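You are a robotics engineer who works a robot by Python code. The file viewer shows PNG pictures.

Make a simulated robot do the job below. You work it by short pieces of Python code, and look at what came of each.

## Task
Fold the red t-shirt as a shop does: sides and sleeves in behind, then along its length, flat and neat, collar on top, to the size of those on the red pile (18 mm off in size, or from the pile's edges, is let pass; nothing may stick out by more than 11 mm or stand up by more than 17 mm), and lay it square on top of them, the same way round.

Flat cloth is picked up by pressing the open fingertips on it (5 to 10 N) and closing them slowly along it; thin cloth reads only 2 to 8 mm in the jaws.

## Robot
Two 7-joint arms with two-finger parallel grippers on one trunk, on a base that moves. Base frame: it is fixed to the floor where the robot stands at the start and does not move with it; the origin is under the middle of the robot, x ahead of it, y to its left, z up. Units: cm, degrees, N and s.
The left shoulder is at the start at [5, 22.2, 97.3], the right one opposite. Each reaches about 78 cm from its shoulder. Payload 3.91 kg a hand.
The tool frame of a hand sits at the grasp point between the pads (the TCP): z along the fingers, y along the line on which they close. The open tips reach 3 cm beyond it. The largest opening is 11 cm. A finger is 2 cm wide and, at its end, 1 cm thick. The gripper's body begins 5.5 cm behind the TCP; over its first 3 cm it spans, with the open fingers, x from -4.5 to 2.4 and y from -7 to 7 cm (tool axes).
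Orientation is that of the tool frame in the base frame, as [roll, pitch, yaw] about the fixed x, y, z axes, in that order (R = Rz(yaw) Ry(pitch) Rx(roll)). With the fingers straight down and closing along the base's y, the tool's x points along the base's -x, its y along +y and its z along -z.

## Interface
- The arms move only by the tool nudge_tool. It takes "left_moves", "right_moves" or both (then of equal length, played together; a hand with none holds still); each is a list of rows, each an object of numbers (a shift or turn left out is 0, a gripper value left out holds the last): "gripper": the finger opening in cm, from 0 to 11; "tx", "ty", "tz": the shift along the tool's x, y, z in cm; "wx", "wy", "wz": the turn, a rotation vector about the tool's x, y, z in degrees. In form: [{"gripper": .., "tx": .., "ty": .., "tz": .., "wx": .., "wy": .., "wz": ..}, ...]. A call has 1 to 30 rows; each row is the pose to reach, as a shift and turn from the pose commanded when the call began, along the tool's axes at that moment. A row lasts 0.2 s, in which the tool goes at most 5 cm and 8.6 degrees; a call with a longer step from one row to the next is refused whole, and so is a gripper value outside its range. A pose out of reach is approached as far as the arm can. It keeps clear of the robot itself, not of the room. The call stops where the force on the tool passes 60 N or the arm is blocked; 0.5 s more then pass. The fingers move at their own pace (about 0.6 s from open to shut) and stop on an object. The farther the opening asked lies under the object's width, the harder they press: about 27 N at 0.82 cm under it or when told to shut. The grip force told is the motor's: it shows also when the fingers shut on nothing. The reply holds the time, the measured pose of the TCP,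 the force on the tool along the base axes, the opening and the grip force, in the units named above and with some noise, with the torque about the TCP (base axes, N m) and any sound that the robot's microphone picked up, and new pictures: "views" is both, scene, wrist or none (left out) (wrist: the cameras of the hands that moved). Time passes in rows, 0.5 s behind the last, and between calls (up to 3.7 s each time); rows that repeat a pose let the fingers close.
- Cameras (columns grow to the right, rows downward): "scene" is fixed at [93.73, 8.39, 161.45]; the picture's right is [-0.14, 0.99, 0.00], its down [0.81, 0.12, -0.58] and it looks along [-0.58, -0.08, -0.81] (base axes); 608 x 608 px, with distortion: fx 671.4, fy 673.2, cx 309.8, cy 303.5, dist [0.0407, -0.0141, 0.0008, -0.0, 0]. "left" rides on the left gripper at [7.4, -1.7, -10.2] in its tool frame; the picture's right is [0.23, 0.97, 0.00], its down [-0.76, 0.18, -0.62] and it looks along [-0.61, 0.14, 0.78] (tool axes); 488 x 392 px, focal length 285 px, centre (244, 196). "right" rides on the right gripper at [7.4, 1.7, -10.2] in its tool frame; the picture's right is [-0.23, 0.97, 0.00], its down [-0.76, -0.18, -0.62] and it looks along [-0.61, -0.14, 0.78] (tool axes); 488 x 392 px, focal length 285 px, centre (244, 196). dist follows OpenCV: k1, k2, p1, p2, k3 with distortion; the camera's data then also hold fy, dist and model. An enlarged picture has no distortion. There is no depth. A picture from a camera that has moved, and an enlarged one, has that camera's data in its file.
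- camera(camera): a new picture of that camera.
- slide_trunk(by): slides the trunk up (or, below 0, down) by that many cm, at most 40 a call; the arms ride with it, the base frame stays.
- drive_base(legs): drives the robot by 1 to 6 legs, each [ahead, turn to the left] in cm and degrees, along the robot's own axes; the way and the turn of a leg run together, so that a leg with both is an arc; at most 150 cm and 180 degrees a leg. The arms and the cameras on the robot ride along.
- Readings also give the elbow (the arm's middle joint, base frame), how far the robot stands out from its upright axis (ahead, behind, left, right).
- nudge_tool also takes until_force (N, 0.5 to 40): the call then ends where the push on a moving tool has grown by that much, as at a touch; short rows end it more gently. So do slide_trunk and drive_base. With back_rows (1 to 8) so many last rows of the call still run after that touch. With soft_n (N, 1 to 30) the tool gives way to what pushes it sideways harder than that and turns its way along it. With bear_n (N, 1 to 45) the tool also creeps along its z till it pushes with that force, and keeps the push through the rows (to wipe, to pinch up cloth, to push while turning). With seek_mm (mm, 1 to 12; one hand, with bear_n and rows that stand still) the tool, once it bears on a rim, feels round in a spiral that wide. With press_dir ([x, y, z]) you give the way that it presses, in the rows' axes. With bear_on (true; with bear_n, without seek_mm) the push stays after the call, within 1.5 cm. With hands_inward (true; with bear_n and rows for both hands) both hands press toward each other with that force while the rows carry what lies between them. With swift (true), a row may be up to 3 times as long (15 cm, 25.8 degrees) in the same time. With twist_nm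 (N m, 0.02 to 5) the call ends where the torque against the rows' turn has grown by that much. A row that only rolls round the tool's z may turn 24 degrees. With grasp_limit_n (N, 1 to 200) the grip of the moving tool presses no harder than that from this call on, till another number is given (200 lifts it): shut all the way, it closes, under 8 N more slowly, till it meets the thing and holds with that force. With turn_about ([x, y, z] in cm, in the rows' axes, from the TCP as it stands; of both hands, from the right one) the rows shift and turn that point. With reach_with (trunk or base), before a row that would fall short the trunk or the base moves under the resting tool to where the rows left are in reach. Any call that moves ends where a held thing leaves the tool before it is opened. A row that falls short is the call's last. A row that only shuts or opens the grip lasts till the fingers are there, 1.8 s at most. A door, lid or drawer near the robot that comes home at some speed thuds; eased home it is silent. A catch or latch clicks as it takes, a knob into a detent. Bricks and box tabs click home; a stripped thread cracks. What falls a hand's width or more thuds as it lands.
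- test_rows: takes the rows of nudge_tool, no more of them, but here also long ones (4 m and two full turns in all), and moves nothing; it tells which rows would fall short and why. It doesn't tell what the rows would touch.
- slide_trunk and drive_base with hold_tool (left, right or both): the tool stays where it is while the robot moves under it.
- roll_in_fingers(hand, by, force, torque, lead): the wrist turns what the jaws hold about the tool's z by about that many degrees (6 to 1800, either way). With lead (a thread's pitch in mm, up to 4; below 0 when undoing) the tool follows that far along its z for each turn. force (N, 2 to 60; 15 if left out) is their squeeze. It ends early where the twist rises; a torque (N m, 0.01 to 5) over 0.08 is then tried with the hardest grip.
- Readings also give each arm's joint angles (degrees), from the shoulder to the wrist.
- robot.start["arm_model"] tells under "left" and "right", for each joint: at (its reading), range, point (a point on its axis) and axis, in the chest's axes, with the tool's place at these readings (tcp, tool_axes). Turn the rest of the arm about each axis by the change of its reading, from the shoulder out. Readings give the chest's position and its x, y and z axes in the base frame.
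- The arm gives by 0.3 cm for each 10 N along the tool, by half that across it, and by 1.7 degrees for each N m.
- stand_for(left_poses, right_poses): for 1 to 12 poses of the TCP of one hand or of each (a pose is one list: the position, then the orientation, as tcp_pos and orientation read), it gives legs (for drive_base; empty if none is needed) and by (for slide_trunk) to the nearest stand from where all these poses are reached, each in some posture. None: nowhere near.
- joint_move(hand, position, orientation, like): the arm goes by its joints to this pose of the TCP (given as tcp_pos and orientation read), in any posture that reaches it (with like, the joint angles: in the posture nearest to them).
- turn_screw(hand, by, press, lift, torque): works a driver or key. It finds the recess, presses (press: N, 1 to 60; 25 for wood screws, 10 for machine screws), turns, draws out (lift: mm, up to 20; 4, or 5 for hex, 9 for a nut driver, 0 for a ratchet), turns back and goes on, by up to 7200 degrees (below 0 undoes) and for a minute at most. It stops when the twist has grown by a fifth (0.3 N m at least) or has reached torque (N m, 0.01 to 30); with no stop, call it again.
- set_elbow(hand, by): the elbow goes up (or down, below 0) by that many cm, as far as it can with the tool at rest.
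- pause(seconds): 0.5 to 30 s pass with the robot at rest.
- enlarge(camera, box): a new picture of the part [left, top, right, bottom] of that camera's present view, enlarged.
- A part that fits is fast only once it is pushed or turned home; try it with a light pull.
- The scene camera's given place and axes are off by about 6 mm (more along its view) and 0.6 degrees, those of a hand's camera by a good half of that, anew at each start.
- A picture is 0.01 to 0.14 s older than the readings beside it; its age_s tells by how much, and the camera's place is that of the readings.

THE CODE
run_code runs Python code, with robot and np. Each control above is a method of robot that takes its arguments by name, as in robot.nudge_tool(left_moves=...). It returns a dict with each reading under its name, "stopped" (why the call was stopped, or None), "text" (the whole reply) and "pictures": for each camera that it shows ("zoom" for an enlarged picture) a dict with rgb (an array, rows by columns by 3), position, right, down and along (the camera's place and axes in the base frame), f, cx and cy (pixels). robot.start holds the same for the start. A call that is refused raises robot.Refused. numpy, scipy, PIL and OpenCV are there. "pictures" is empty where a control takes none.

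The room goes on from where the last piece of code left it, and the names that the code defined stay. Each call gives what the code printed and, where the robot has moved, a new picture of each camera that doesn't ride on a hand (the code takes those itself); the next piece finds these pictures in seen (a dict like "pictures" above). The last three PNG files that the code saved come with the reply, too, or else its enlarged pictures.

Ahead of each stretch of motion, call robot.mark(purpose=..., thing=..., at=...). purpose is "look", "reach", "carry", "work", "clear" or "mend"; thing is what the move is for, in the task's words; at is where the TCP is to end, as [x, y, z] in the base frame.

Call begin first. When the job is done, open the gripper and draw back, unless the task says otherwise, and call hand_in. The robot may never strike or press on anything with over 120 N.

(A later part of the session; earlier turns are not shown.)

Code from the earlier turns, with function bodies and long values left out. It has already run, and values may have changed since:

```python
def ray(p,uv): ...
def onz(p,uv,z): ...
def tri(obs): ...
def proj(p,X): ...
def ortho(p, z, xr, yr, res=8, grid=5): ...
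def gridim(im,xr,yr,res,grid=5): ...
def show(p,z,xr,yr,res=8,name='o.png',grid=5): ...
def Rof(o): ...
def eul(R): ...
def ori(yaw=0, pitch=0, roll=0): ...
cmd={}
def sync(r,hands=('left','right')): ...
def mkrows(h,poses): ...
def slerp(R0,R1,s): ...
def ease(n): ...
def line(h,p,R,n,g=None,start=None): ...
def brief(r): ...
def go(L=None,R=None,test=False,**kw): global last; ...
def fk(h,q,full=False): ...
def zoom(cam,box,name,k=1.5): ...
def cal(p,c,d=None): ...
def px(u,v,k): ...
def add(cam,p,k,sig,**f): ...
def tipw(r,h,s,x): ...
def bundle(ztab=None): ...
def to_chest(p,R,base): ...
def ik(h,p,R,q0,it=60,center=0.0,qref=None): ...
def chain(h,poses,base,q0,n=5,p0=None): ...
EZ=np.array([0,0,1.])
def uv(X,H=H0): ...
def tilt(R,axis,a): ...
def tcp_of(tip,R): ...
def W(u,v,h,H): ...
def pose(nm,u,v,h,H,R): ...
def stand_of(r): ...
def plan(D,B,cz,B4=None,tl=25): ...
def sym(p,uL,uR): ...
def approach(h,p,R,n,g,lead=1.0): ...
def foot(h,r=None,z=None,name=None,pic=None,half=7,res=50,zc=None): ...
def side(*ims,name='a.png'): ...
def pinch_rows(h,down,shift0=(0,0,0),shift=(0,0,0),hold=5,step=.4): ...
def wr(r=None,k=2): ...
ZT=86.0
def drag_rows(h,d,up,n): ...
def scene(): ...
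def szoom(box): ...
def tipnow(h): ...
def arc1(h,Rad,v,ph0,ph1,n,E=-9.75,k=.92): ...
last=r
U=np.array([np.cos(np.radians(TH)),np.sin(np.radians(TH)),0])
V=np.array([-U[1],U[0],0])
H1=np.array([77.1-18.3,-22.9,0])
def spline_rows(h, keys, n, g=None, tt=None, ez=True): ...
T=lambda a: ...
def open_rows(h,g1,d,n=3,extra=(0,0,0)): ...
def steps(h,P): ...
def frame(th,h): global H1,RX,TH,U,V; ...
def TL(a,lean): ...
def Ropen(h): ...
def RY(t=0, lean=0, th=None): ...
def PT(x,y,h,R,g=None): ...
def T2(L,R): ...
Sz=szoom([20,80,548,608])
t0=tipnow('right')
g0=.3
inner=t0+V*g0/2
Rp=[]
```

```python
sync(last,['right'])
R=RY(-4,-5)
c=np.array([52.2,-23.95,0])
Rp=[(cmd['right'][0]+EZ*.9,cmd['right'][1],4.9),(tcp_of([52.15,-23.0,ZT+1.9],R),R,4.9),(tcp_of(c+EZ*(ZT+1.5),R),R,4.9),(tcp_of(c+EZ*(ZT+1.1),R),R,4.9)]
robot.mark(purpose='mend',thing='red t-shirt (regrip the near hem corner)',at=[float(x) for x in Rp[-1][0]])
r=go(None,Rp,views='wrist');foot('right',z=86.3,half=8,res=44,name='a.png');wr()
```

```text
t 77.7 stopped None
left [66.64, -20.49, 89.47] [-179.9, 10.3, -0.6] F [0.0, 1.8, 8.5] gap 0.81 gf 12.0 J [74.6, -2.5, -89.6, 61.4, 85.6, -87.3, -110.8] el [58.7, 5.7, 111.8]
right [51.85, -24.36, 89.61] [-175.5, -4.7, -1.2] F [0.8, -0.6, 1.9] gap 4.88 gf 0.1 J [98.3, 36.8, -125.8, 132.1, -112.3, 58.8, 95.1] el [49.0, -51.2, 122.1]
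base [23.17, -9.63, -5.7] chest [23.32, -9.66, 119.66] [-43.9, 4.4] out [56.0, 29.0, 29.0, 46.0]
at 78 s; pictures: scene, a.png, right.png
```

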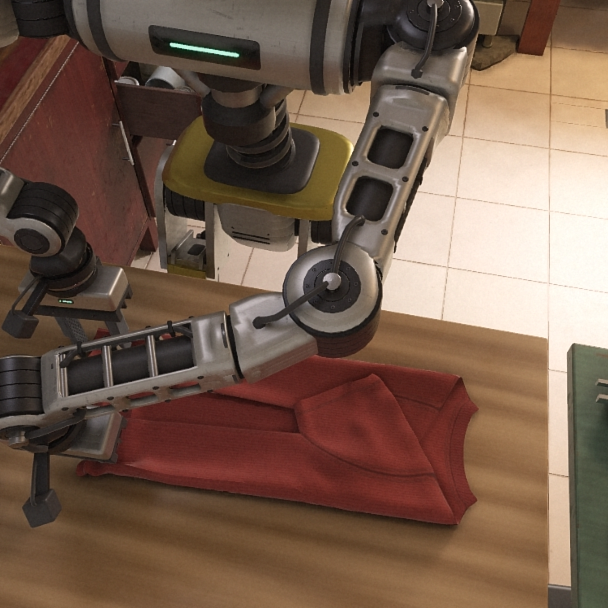

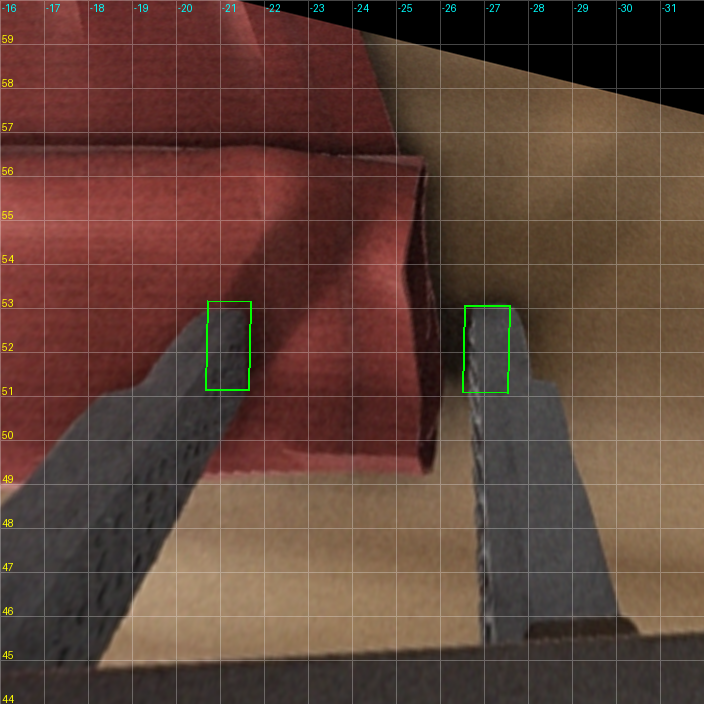

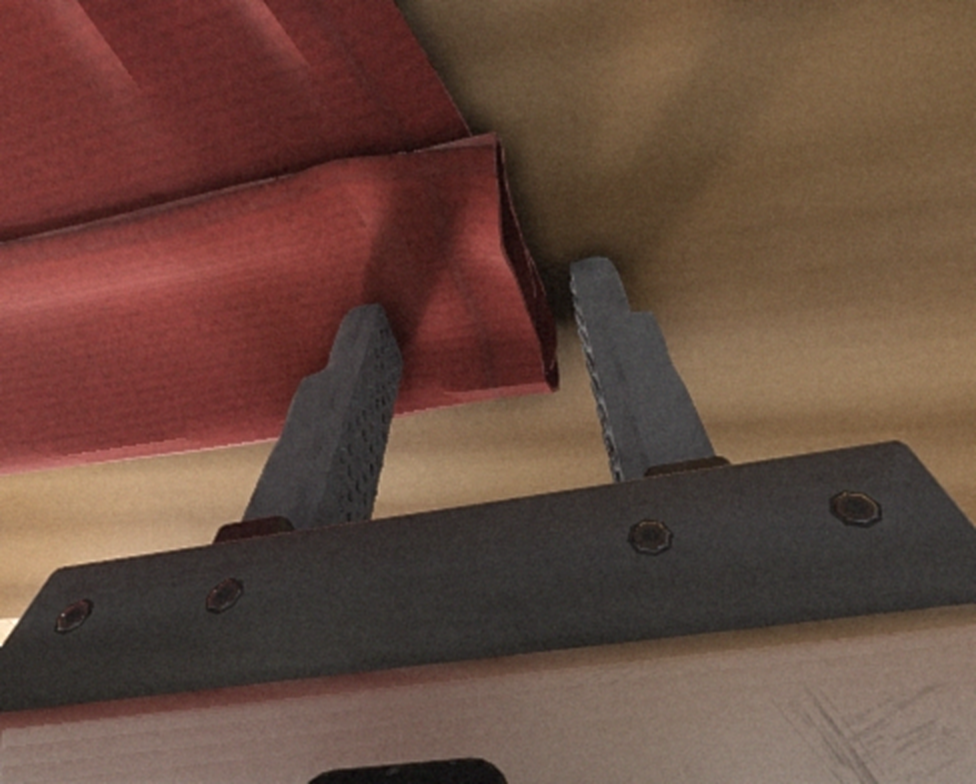

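```python
sync(last,['right'])
def yv(R,v): 
    y=R.apply([0,1,0]);return y if y@v>0 else -y
R=cmd['right'][1];g0=4.9
inner=tipnow('right')+yv(R,V)*g0/2-EZ*.3
Rp=[]
R=RY(-4,-5)
Rp+=[(tcp_of(inner-yv(R,V)*g0/2,R),R,g0)]*4
for g in np.r_[np.arange(4.5,.3,-.4),0,0]:
    ge=max(g,.8);a=min(10,np.degrees(np.arctan(.38/(ge+.6))));R=RY(-a,-5)
    Rp.append((tcp_of(inner-yv(R,V)*ge/2,R),R,float(g)))
robot.mark(purpose='mend',thing='red t-shirt (regrip the near hem corner)',at=[float(x) for x in Rp[-1][0]])
r=go(None,Rp,bear_n=6,views='wrist');wr()
```

```text
t 86.3 stopped None
left [66.63, -20.49, 89.47] [-179.9, 10.2, -0.6] F [0.0, 2.3, 8.0] gap 0.79 gf 12.0 J [74.6, -2.5, -89.6, 61.4, 85.6, -87.3, -110.8] el [58.7, 5.7, 111.8]
right [51.95, -22.64, 89.36] [-170.1, -5.5, -1.9] F [0.3, -2.8, 5.8] gap 0.7 gf 10.8 J [95.5, 37.8, -124.1, 132.0, -115.5, 55.1, 96.2] el [48.7, -51.6, 120.9]
base [23.17, -9.63, -5.7] chest [23.31, -9.66, 119.66] [-43.9, 4.4] out [56.0, 29.0, 29.0, 46.0]
at 86 s; pictures: scene, right.png
```

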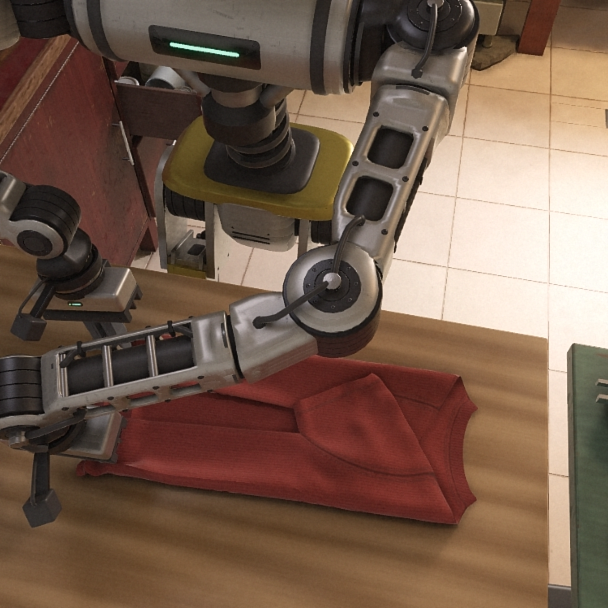

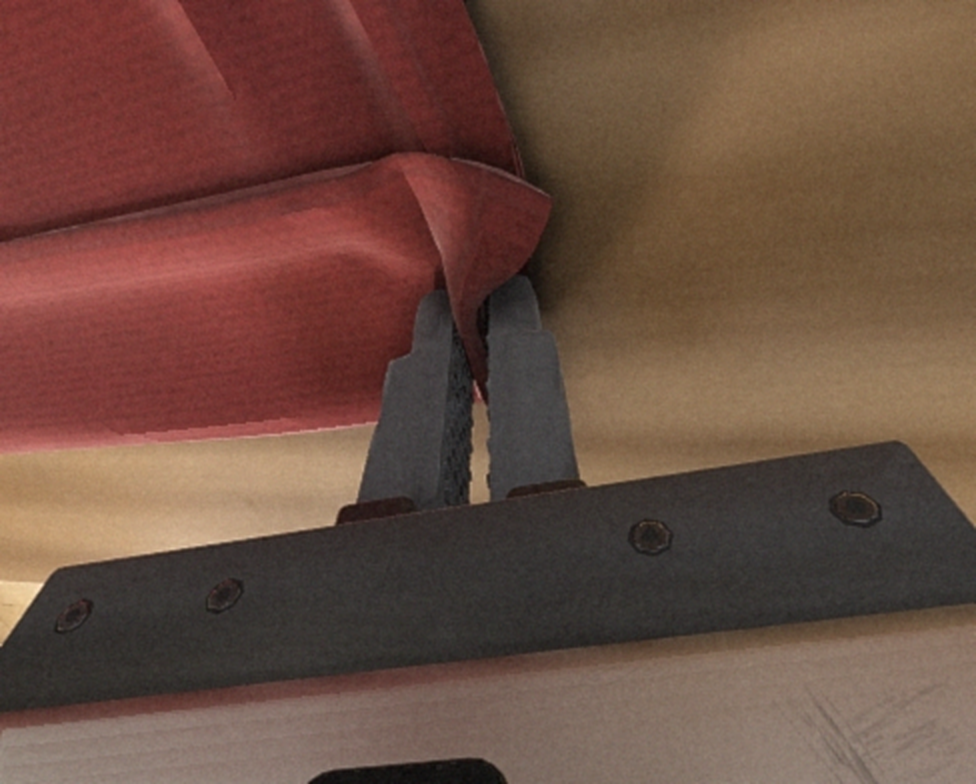

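```python
sync(last)
print(tipnow('left'),tipnow('right'))
tt=[.16,.42,.72,1]
Lp=spline_rows('left',[(np.array([x,y,ZT+hh]),RY(a,l)) for x,y,hh,a,l in((66.0,-22.0,2.0,3,10),(64.9,-28.5,3.0,18,9),(64.3,-36.5,3.2,34,7),(64.2,-42.8,3.2,44,6))],14,0,tt=tt)
Rp=spline_rows('right',[(np.array([x,y,ZT+hh]),RY(a,l)) for x,y,hh,a,l in((52.1,-22.6,2.0,-5,-5),(51.0,-28.7,3.0,6,-5),(50.4,-36.7,3.2,17,-5),(50.3,-43.0,3.2,25,-5))],14,0,tt=tt)
print(steps('left',Lp),steps('right',Rp))
t=go(Lp,Rp,test=True)
if 'every row' in t['text']:
    robot.mark(purpose='work',thing='red t-shirt (draw the strip to where both hands can fold it)',at=[float(x) for x in Lp[-1][0]])
    r=go(Lp,Rp,views='wrist');wr()
    Sz=szoom([0,80,528,608]);show(Sz,86.6,(42,74),(-44,14),18,'a.png',2)
```

```text
[ 66.09883055 -20.47920113  86.51741767] [ 52.25020092 -22.13388766  86.41827777]
(np.float64(2.28), np.float64(5.75)) (np.float64(2.39), np.float64(3.84))
every row is in reach
t 89.6 stopped None
left [64.46, -40.63, 90.89] [136.0, 4.3, -4.9] F [-0.2, 3.6, -2.1] gap 0.72 gf 10.0 J [62.2, -18.3, -76.0, 45.4, 83.9, -50.9, -126.9] el [54.0, -1.7, 107.3]
right [50.15, -41.75, 91.82] [154.8, -4.4, 1.7] F [0.1, -1.3, 0.3] gap 0.63 gf 8.9 J [96.4, 59.7, -125.2, 137.4, -121.6, 91.2, 76.3] el [39.9, -58.7, 120.4]
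base [23.17, -9.63, -5.7] chest [23.38, -9.67, 119.76] [-43.9, 4.4] out [54.0, 29.0, 29.0, 54.0]
at 90 s; pictures: scene, left.png, right.png, a.png
```

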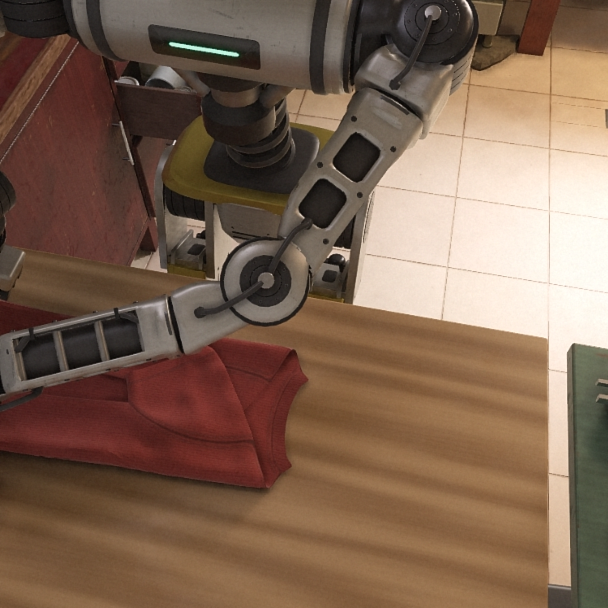

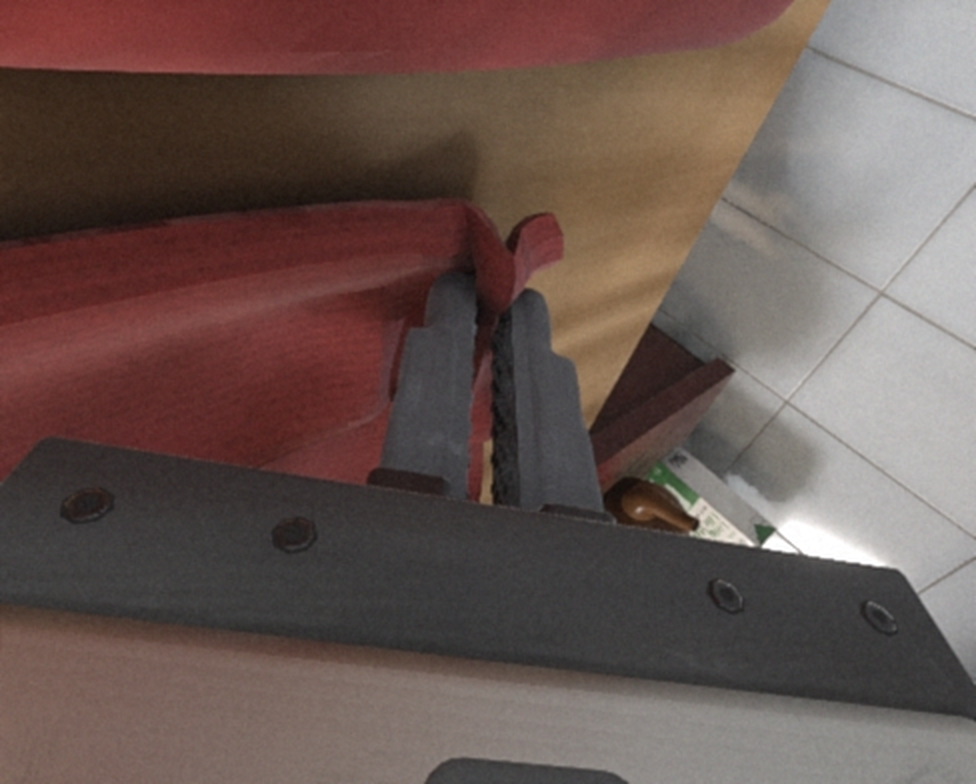

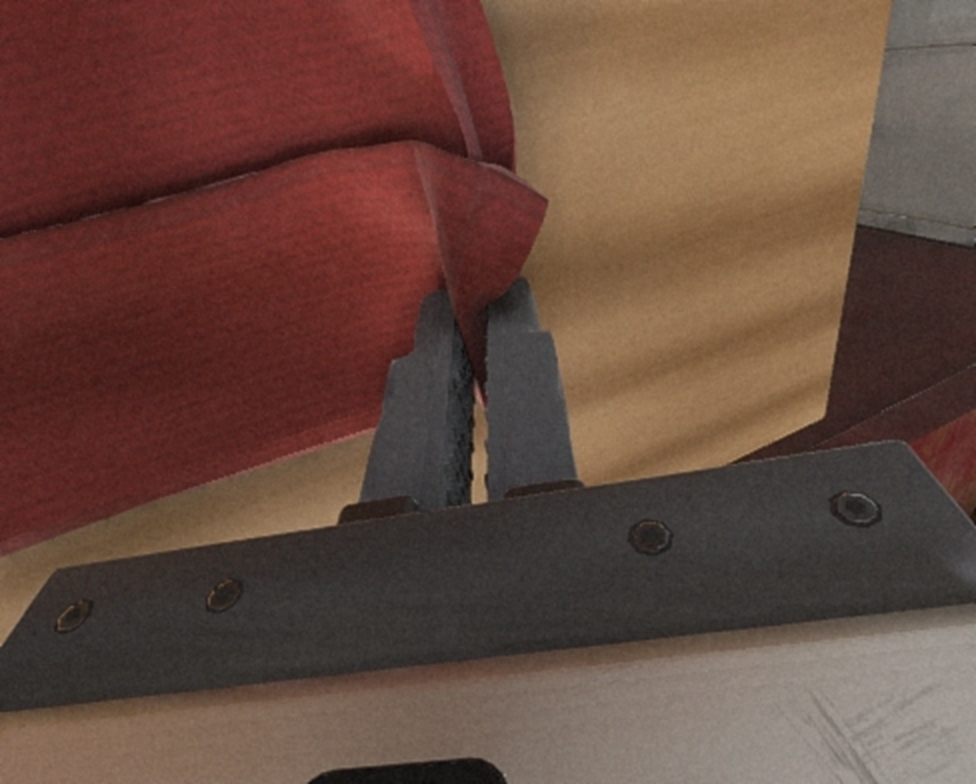

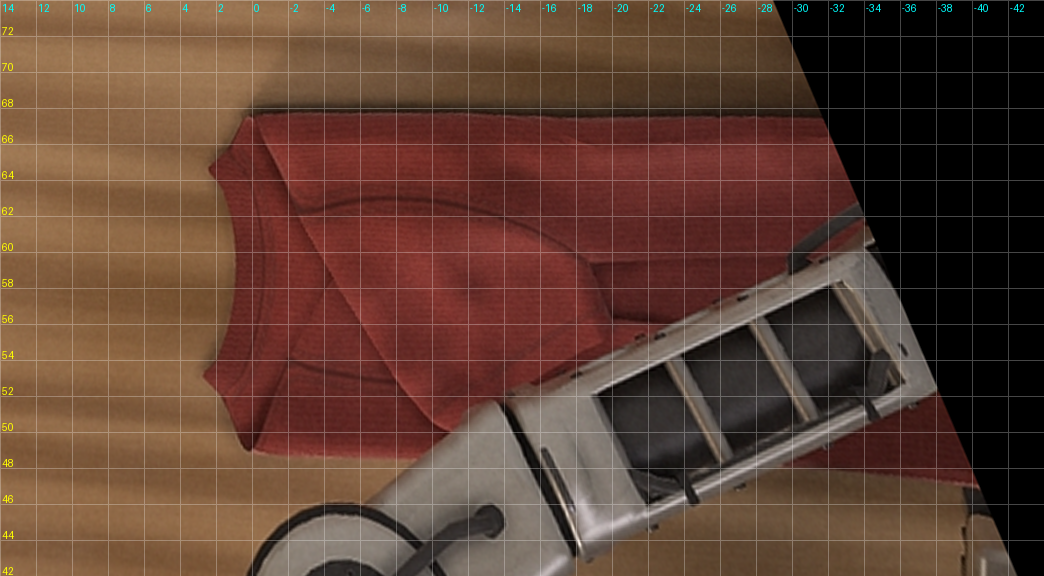

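```python
sync(last)
frame(-1.3,(57.2,-47.6))
for h in('left','right'): print(uv(tipnow(h),H1),tipnow(h)[2]-ZT)
ul,ur=6.9,-7.0
tt=[.17,.36,.54,.72,.88,1]
K=((7.6,8.0),(15,14.5),(25,16.8),(34,10.6),(40,5.4),(42.8,3.1))
Lp=spline_rows('left',[(W(ul,v+.15,hh,H1),RY(a,l)) for (v,hh),a,l in zip(K,(38,28,24,28,32,34),(7,8,8,8,8,8))],22,0,tt=tt)
Rp=spline_rows('right',[(W(ur,v-.15,hh,H1),RY(a,-5)) for (v,hh),a in zip(K,(22,20,20,20,21,21))],22,0,tt=tt)
print(steps('left',Lp),steps('right',Rp))
t=go(Lp,Rp,test=True)
if 'every row' in t['text']:
    robot.mark(purpose='work',thing='red t-shirt (fold it along its length)',at=[float(x) for x in Lp[-1][0]])
    r=go(Lp,Rp,views='wrist');wr()
    Sz=szoom([0,80,528,608]);show(Sz,86.9,(42,74),(-36,14),20,'a.png',2)
```

```text
[6.80766049 5.06321302] 2.7380551354481213
[-6.90608864  4.42386032] 3.1135190911481487
(np.float64(3.84), np.float64(3.11)) (np.float64(3.76), np.float64(0.71))
every row is in reach
t 94.9 stopped None
left [65.56, -3.13, 91.64] [145.8, 6.6, -5.9] F [0.1, 0.6, 0.1] gap 0.7 gf 8.9 J [56.8, 46.9, -70.0, 101.7, 95.0, -67.4, -132.9] el [51.1, 30.4, 108.3]
right [50.87, -3.71, 92.0] [159.1, -4.5, 0.6] F [-1.1, -1.4, 0.8] gap 0.65 gf 9.1 J [92.4, -19.6, -110.4, 92.2, -87.3, 90.0, 105.2] el [54.5, -23.4, 120.1]
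base [23.17, -9.63, -5.7] chest [23.37, -9.68, 119.65] [-43.9, 4.4] out [52.0, 29.0, 50.0, 29.0]
at 96 s; pictures: scene, left.png, right.png, a.png
```

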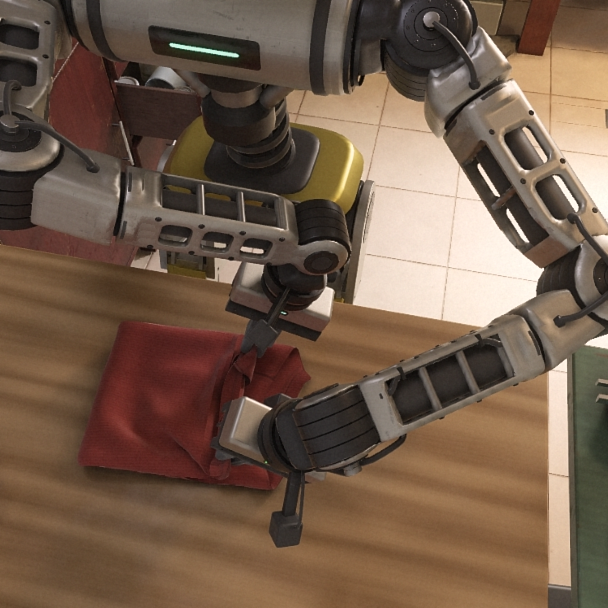

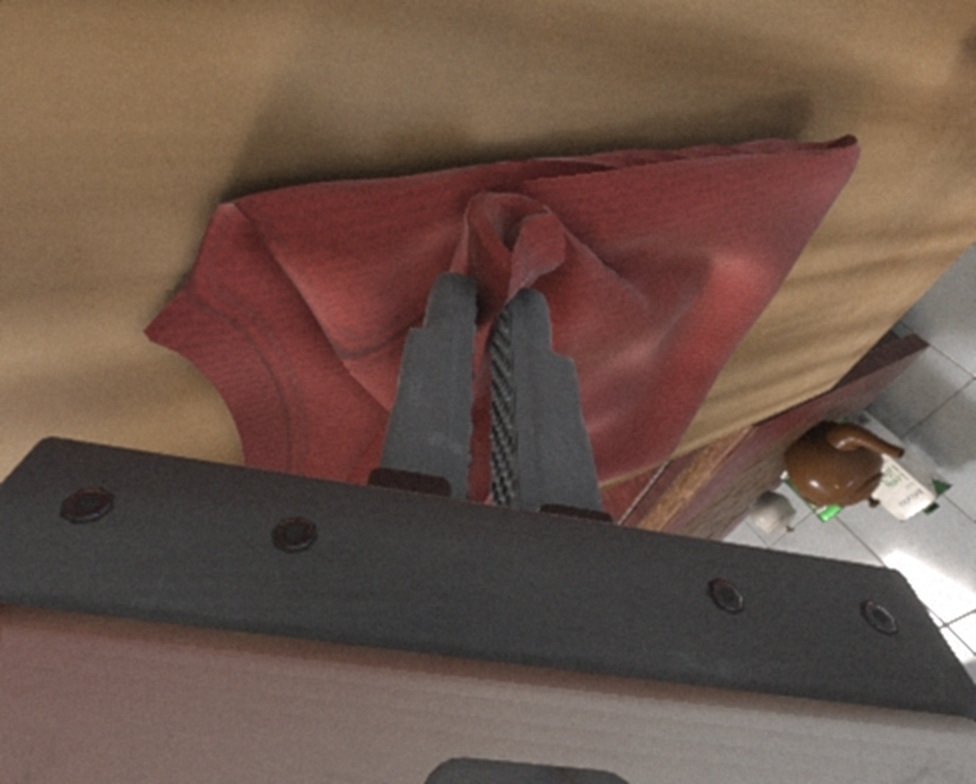

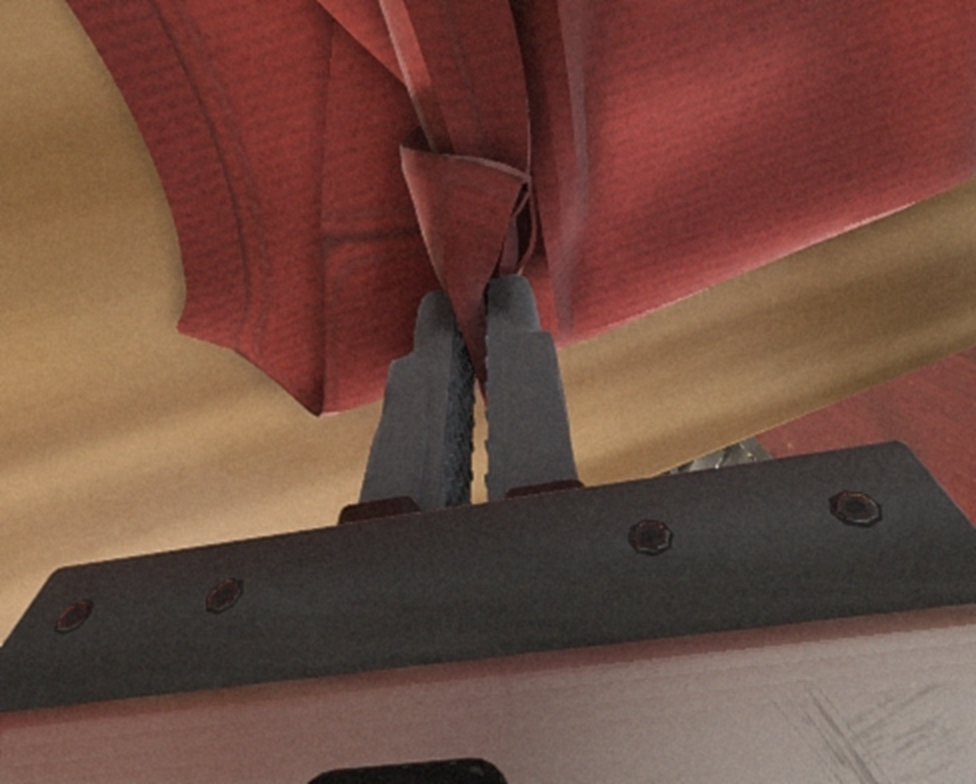

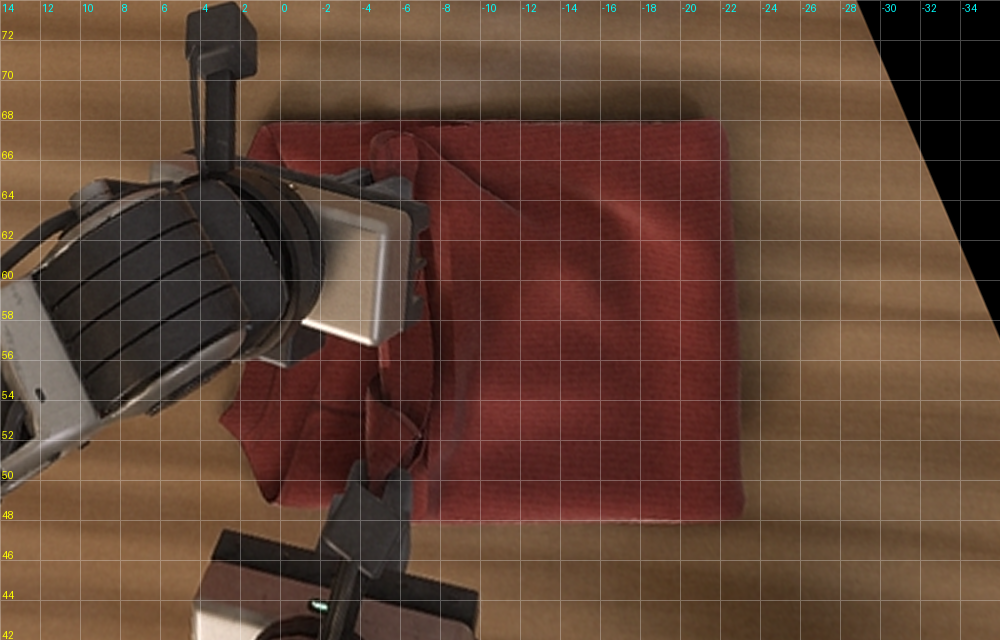

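```python
l=cal(last['pictures']['left'],'left');rr=cal(last['pictures']['right'],'right')
Zq=cal(zoom('scene',[65,300,325,520],'a.png'),'scene')
print('neckF',onz(l,px(145,333,2),86.5),'neckN',onz(rr,px(178,327,2),86.5),'shF',onz(l,px(222,205,2),86.7),'shN',onz(rr,px(318,415,2),86.7))
print('far nose corner',tri([(l,px(858,146,2)),(Sz,proj(Sz,[67.6,-22.0,86.9])[0])]))
_=zoom('left',[240,40,450,250],'b.png',2)
```

```text
neckF [64.23703986  2.94419254 86.5       ] neckN [52.83295255  2.61646201 86.5       ] shF [67.450813    0.85302227 86.7       ] shN [48.85105989  0.39934044 86.7       ]
far nose corner (array([ 68.07, -21.39,  88.37]), [0.05, 0.05])
at 100 s; pictures: a.png, b.png
```

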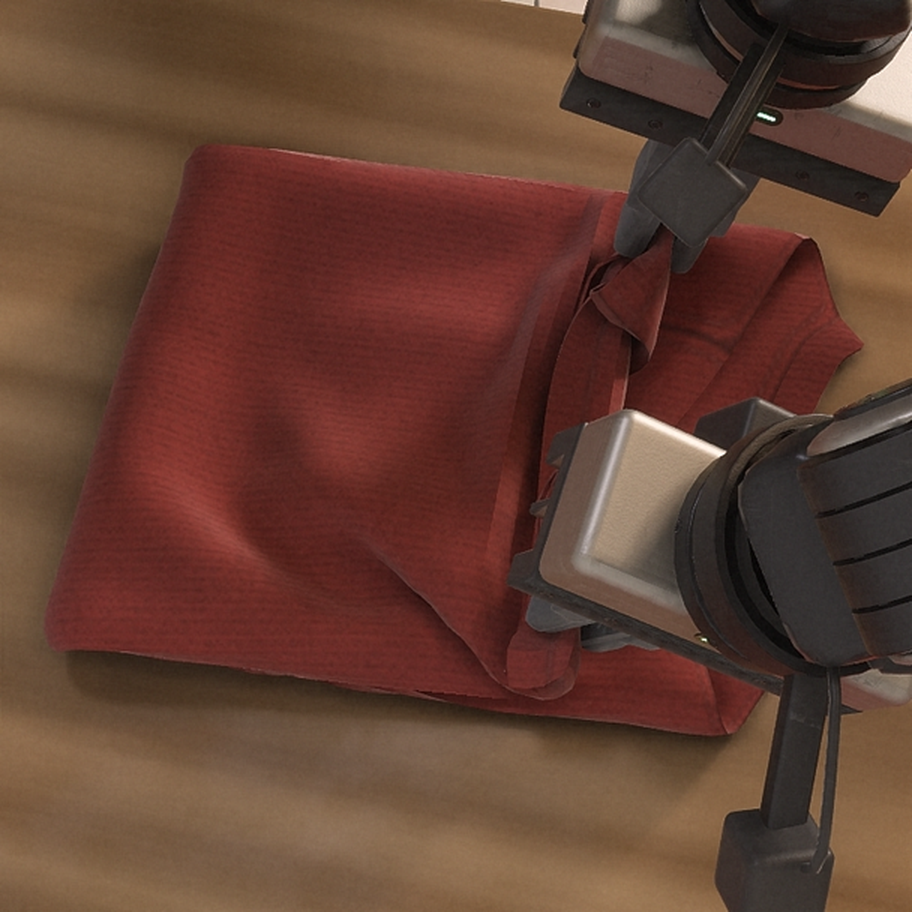

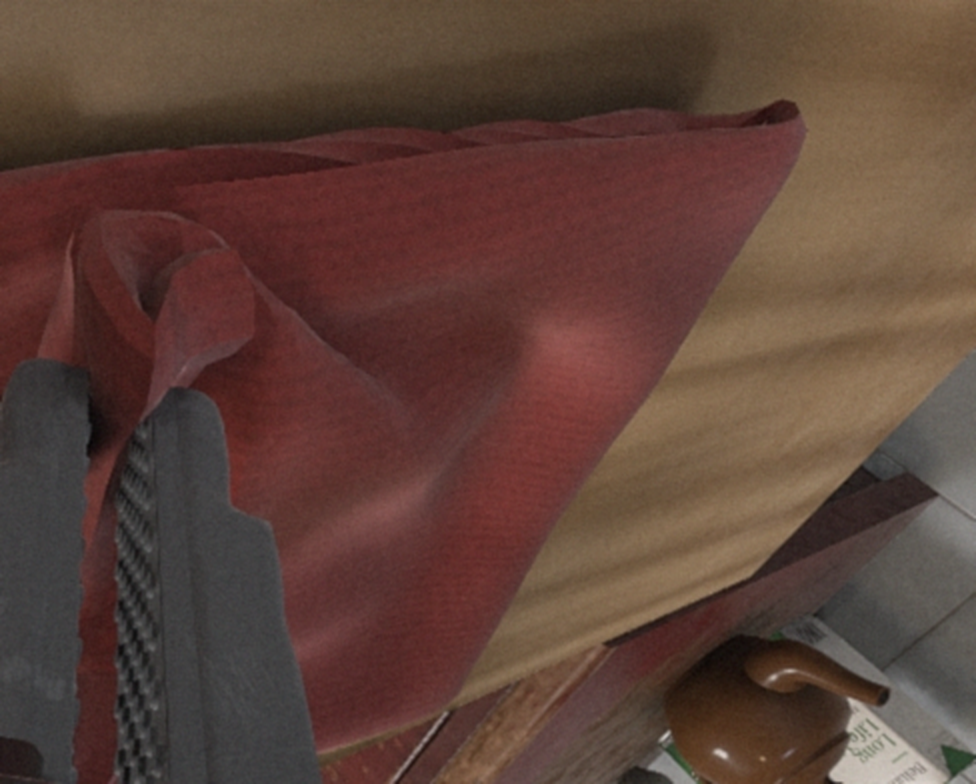

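```python
sync(last)
pL,RL_=cmd['left'];pR,RR_=cmd['right']
Lp=[(pL-EZ*.15*i-V*.05*i,RL_,0) for i in(1,2,3)];Rp=[(pR+V*.4*i-EZ*.15*i,RR_,0) for i in(1,2,3)]
for g in (1.7,2.7,3.7):
    Lp.append((Lp[2][0]+Ropen('left')*(g-.7)/2,RL_,g));Rp.append((Rp[2][0]+Ropen('right')*(g-.65)/2,RR_,g))
t=go(Lp,Rp,test=True)
if 'every row' in t['text']:
    robot.mark(purpose='work',thing='red t-shirt (square the fold and let go of the hem)',at=[float(x) for x in Rp[-1][0]])
    r=go(Lp,Rp,views='wrist');wr()
    Sz=szoom([50,260,350,560]);show(Sz,86.9,(42,74),(-30,10),24,'a.png',2)
```

```text
every row is in reach
t 102.7 stopped None
left [65.62, -4.57, 92.03] [145.8, 7.0, -6.0] F [-0.1, 3.3, -1.7] gap 3.71 gf 0.0 J [57.6, 44.5, -70.1, 101.0, 94.5, -67.9, -130.9] el [51.9, 29.4, 108.2]
right [50.84, -3.89, 92.09] [159.1, -4.4, 0.7] F [-1.7, 1.6, 0.3] gap 3.65 gf 0.1 J [92.6, -19.3, -110.4, 92.6, -87.2, 90.0, 105.3] el [54.6, -23.5, 120.2]
base [23.17, -9.63, -5.7] chest [23.38, -9.69, 119.65] [-43.9, 4.4] out [53.0, 29.0, 49.0, 29.0]
at 103 s; pictures: scene, left.png, right.png, a.png
```

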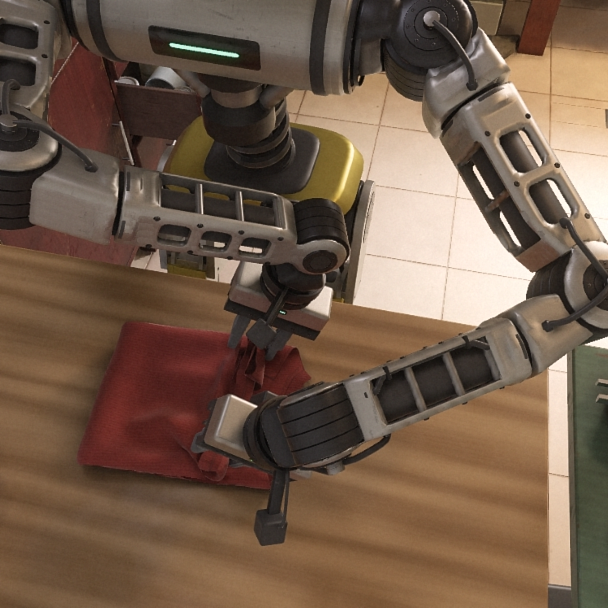

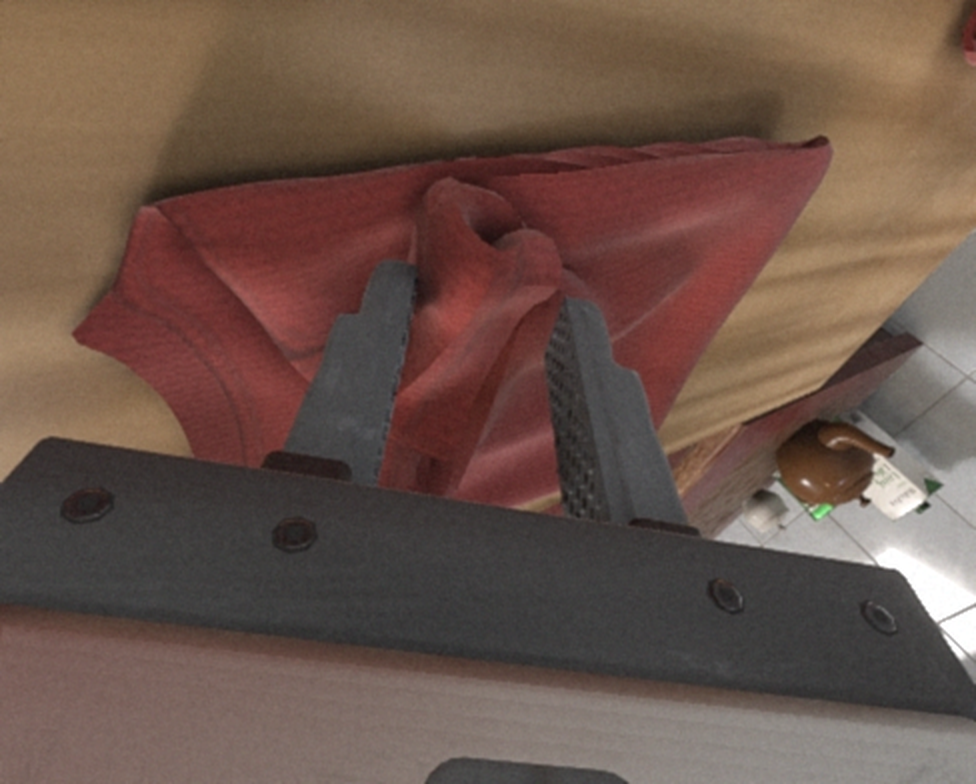

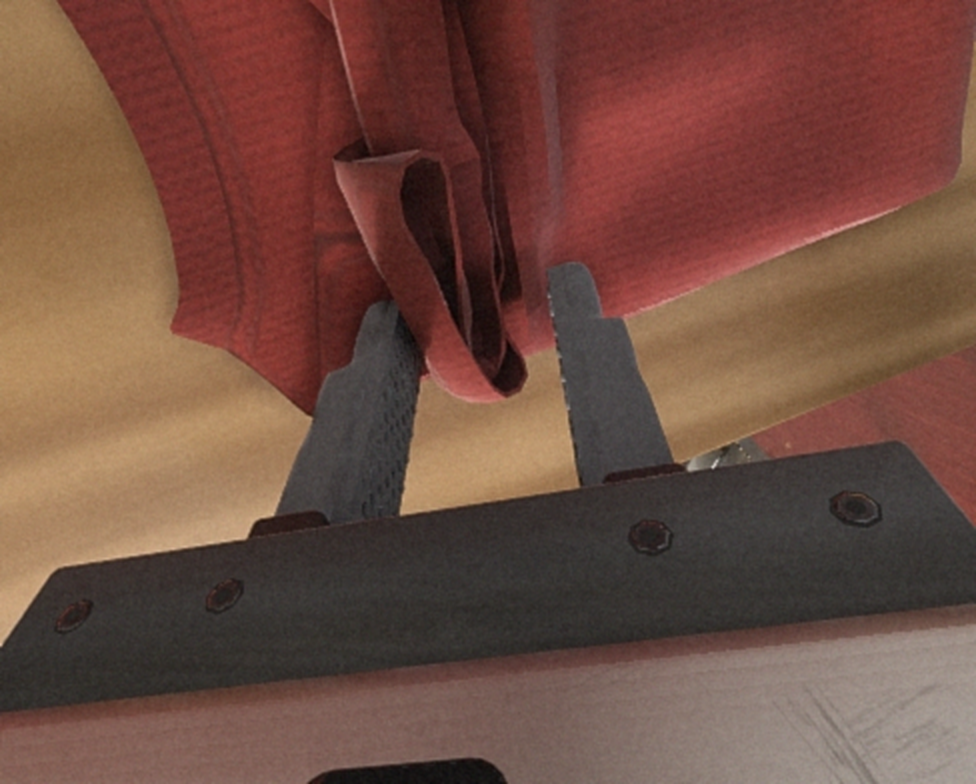

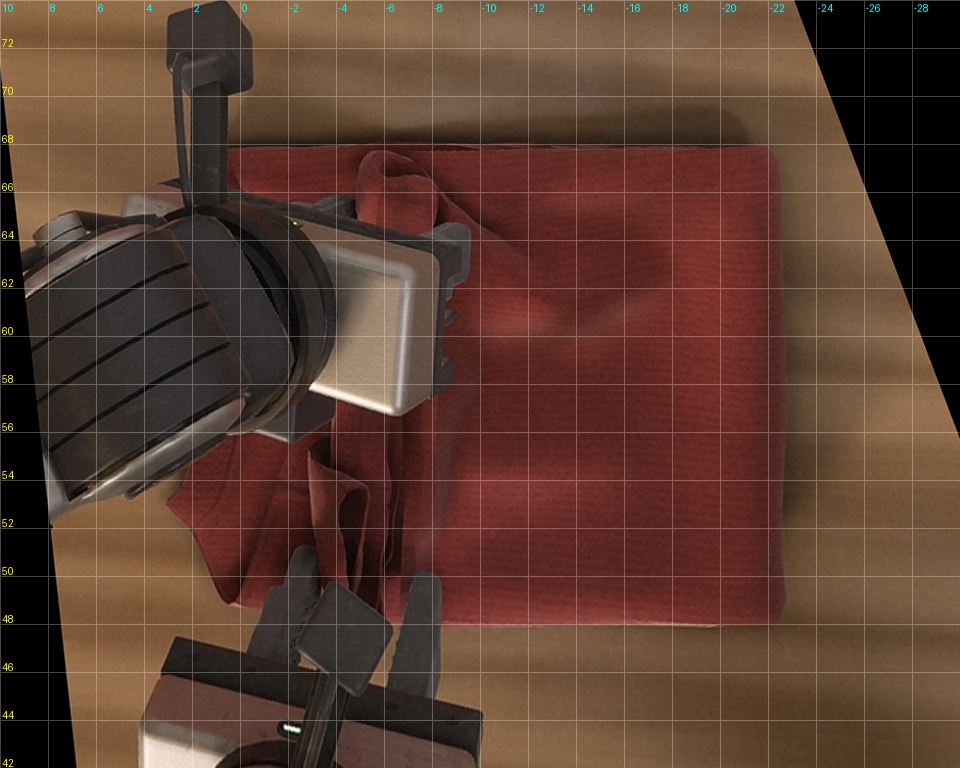

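```python
sync(last)
tt=[.17,.34,.82,1]
Lp=spline_rows('left',[(np.array([x,y,ZT+hh]),RY(a,8)) for x,y,hh,a in((65.3,-6.5,3.1,17),(65.4,-6.5,2.45,1),(65.6,3.3,2.1,0),(65.6,3.8,5.5,0))],17,4.6,tt=tt,ez=False)
Rp=spline_rows('right',[(np.array([x,y,ZT+hh]),RY(a,-5)) for x,y,hh,a in((51.0,-5.1,2.7,10),(51.0,-4.9,2.1,0),(51.1,3.8,1.9,0),(51.1,4.0,5.5,0))],17,4.6,tt=tt,ez=False)
print(steps('left',Lp),steps('right',Rp))
t=go(Lp,Rp,test=True)
if 'every row' in t['text']:
    robot.mark(purpose='work',thing='red t-shirt (brush the hem flat)',at=[float(x) for x in Lp[-1][0]])
    r=go(Lp,Rp,views='wrist');wr()
    Sz=szoom([50,260,350,560]);show(Sz,86.9,(42,74),(-30,10),24,'a.png',2)
```

```text
(np.float64(1.71), np.float64(6.94)) (np.float64(1.58), np.float64(4.4))
every row is in reach
t 106.8 stopped None
left [65.89, 3.84, 94.49] [-179.9, 7.9, -1.1] F [1.6, 0.6, -1.1] gap 4.61 gf 0.1 J [73.3, 44.1, -80.5, 103.8, 84.9, -94.3, -116.3] el [54.3, 28.9, 113.4]
right [50.86, 3.98, 94.52] [179.9, -5.1, -1.3] F [-0.3, -0.1, -1.0] gap 4.55 gf 0.1 J [91.2, -19.1, -102.3, 92.2, -94.3, 78.9, 107.6] el [54.6, -23.6, 119.8]
base [23.17, -9.63, -5.7] chest [23.37, -9.67, 119.62] [-43.9, 4.4] out [52.0, 29.0, 48.0, 29.0]
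at 107 s; pictures: scene, left.png, right.png, a.png
```

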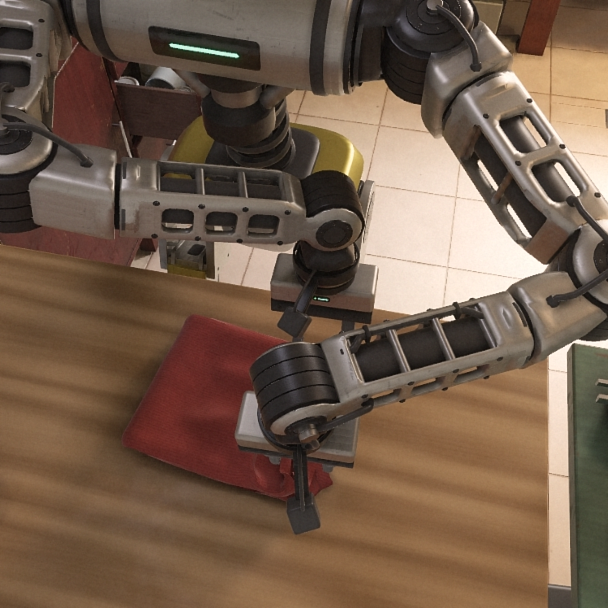

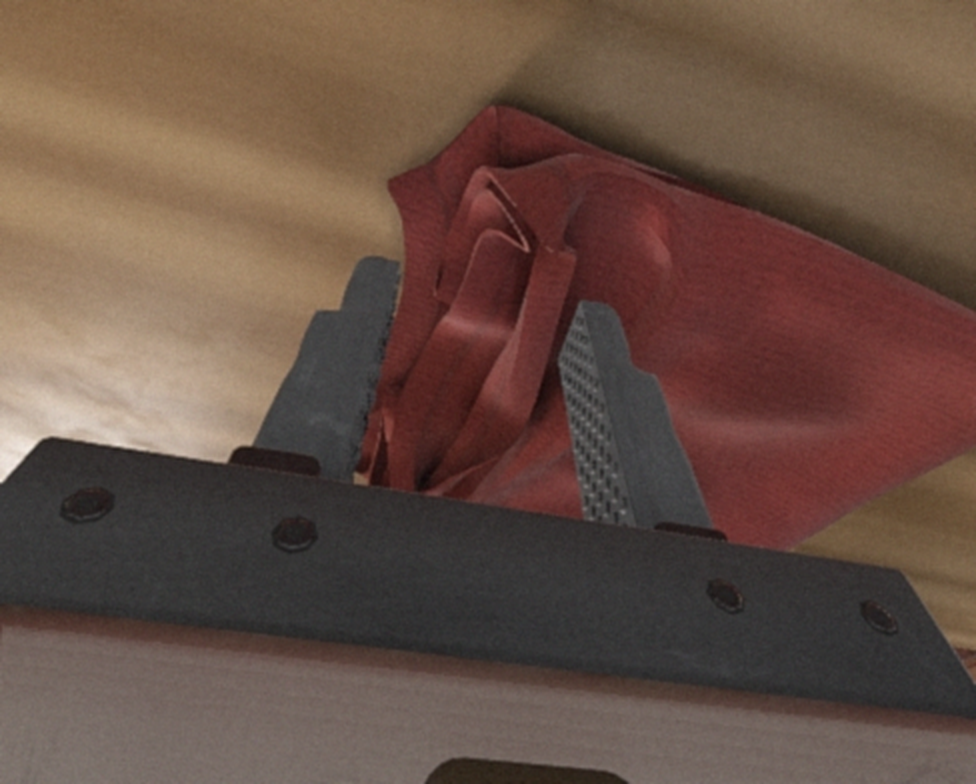

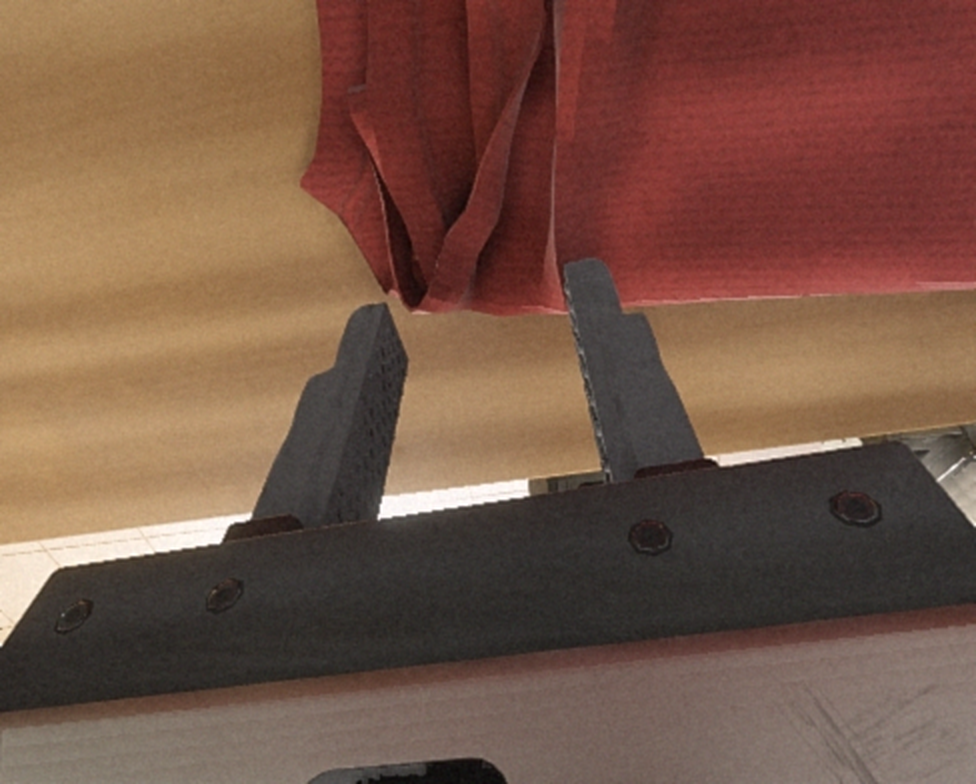

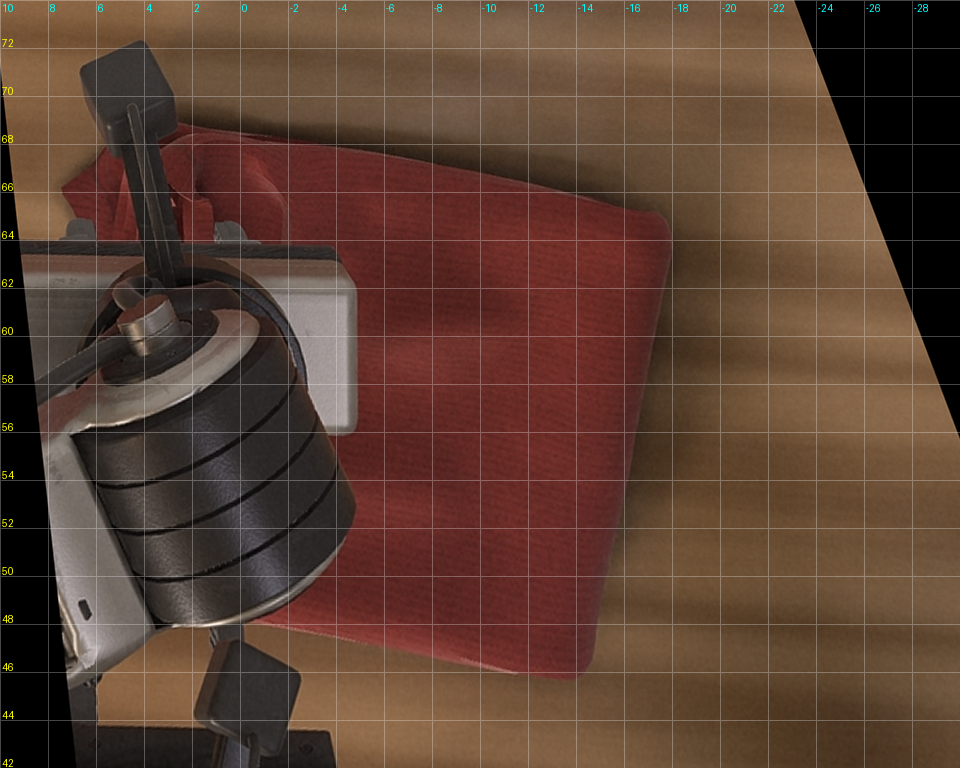

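```python
za=cal(zoom('left',[160,40,380,250],'a.png',2),'left');zb=cal(zoom('right',[130,0,340,170],'b.png',2),'right');zc=cal(zoom('scene',[230,420,350,540],'c.png'),'scene')
```

```text
at 107 s; pictures: a.png, b.png, c.png
```

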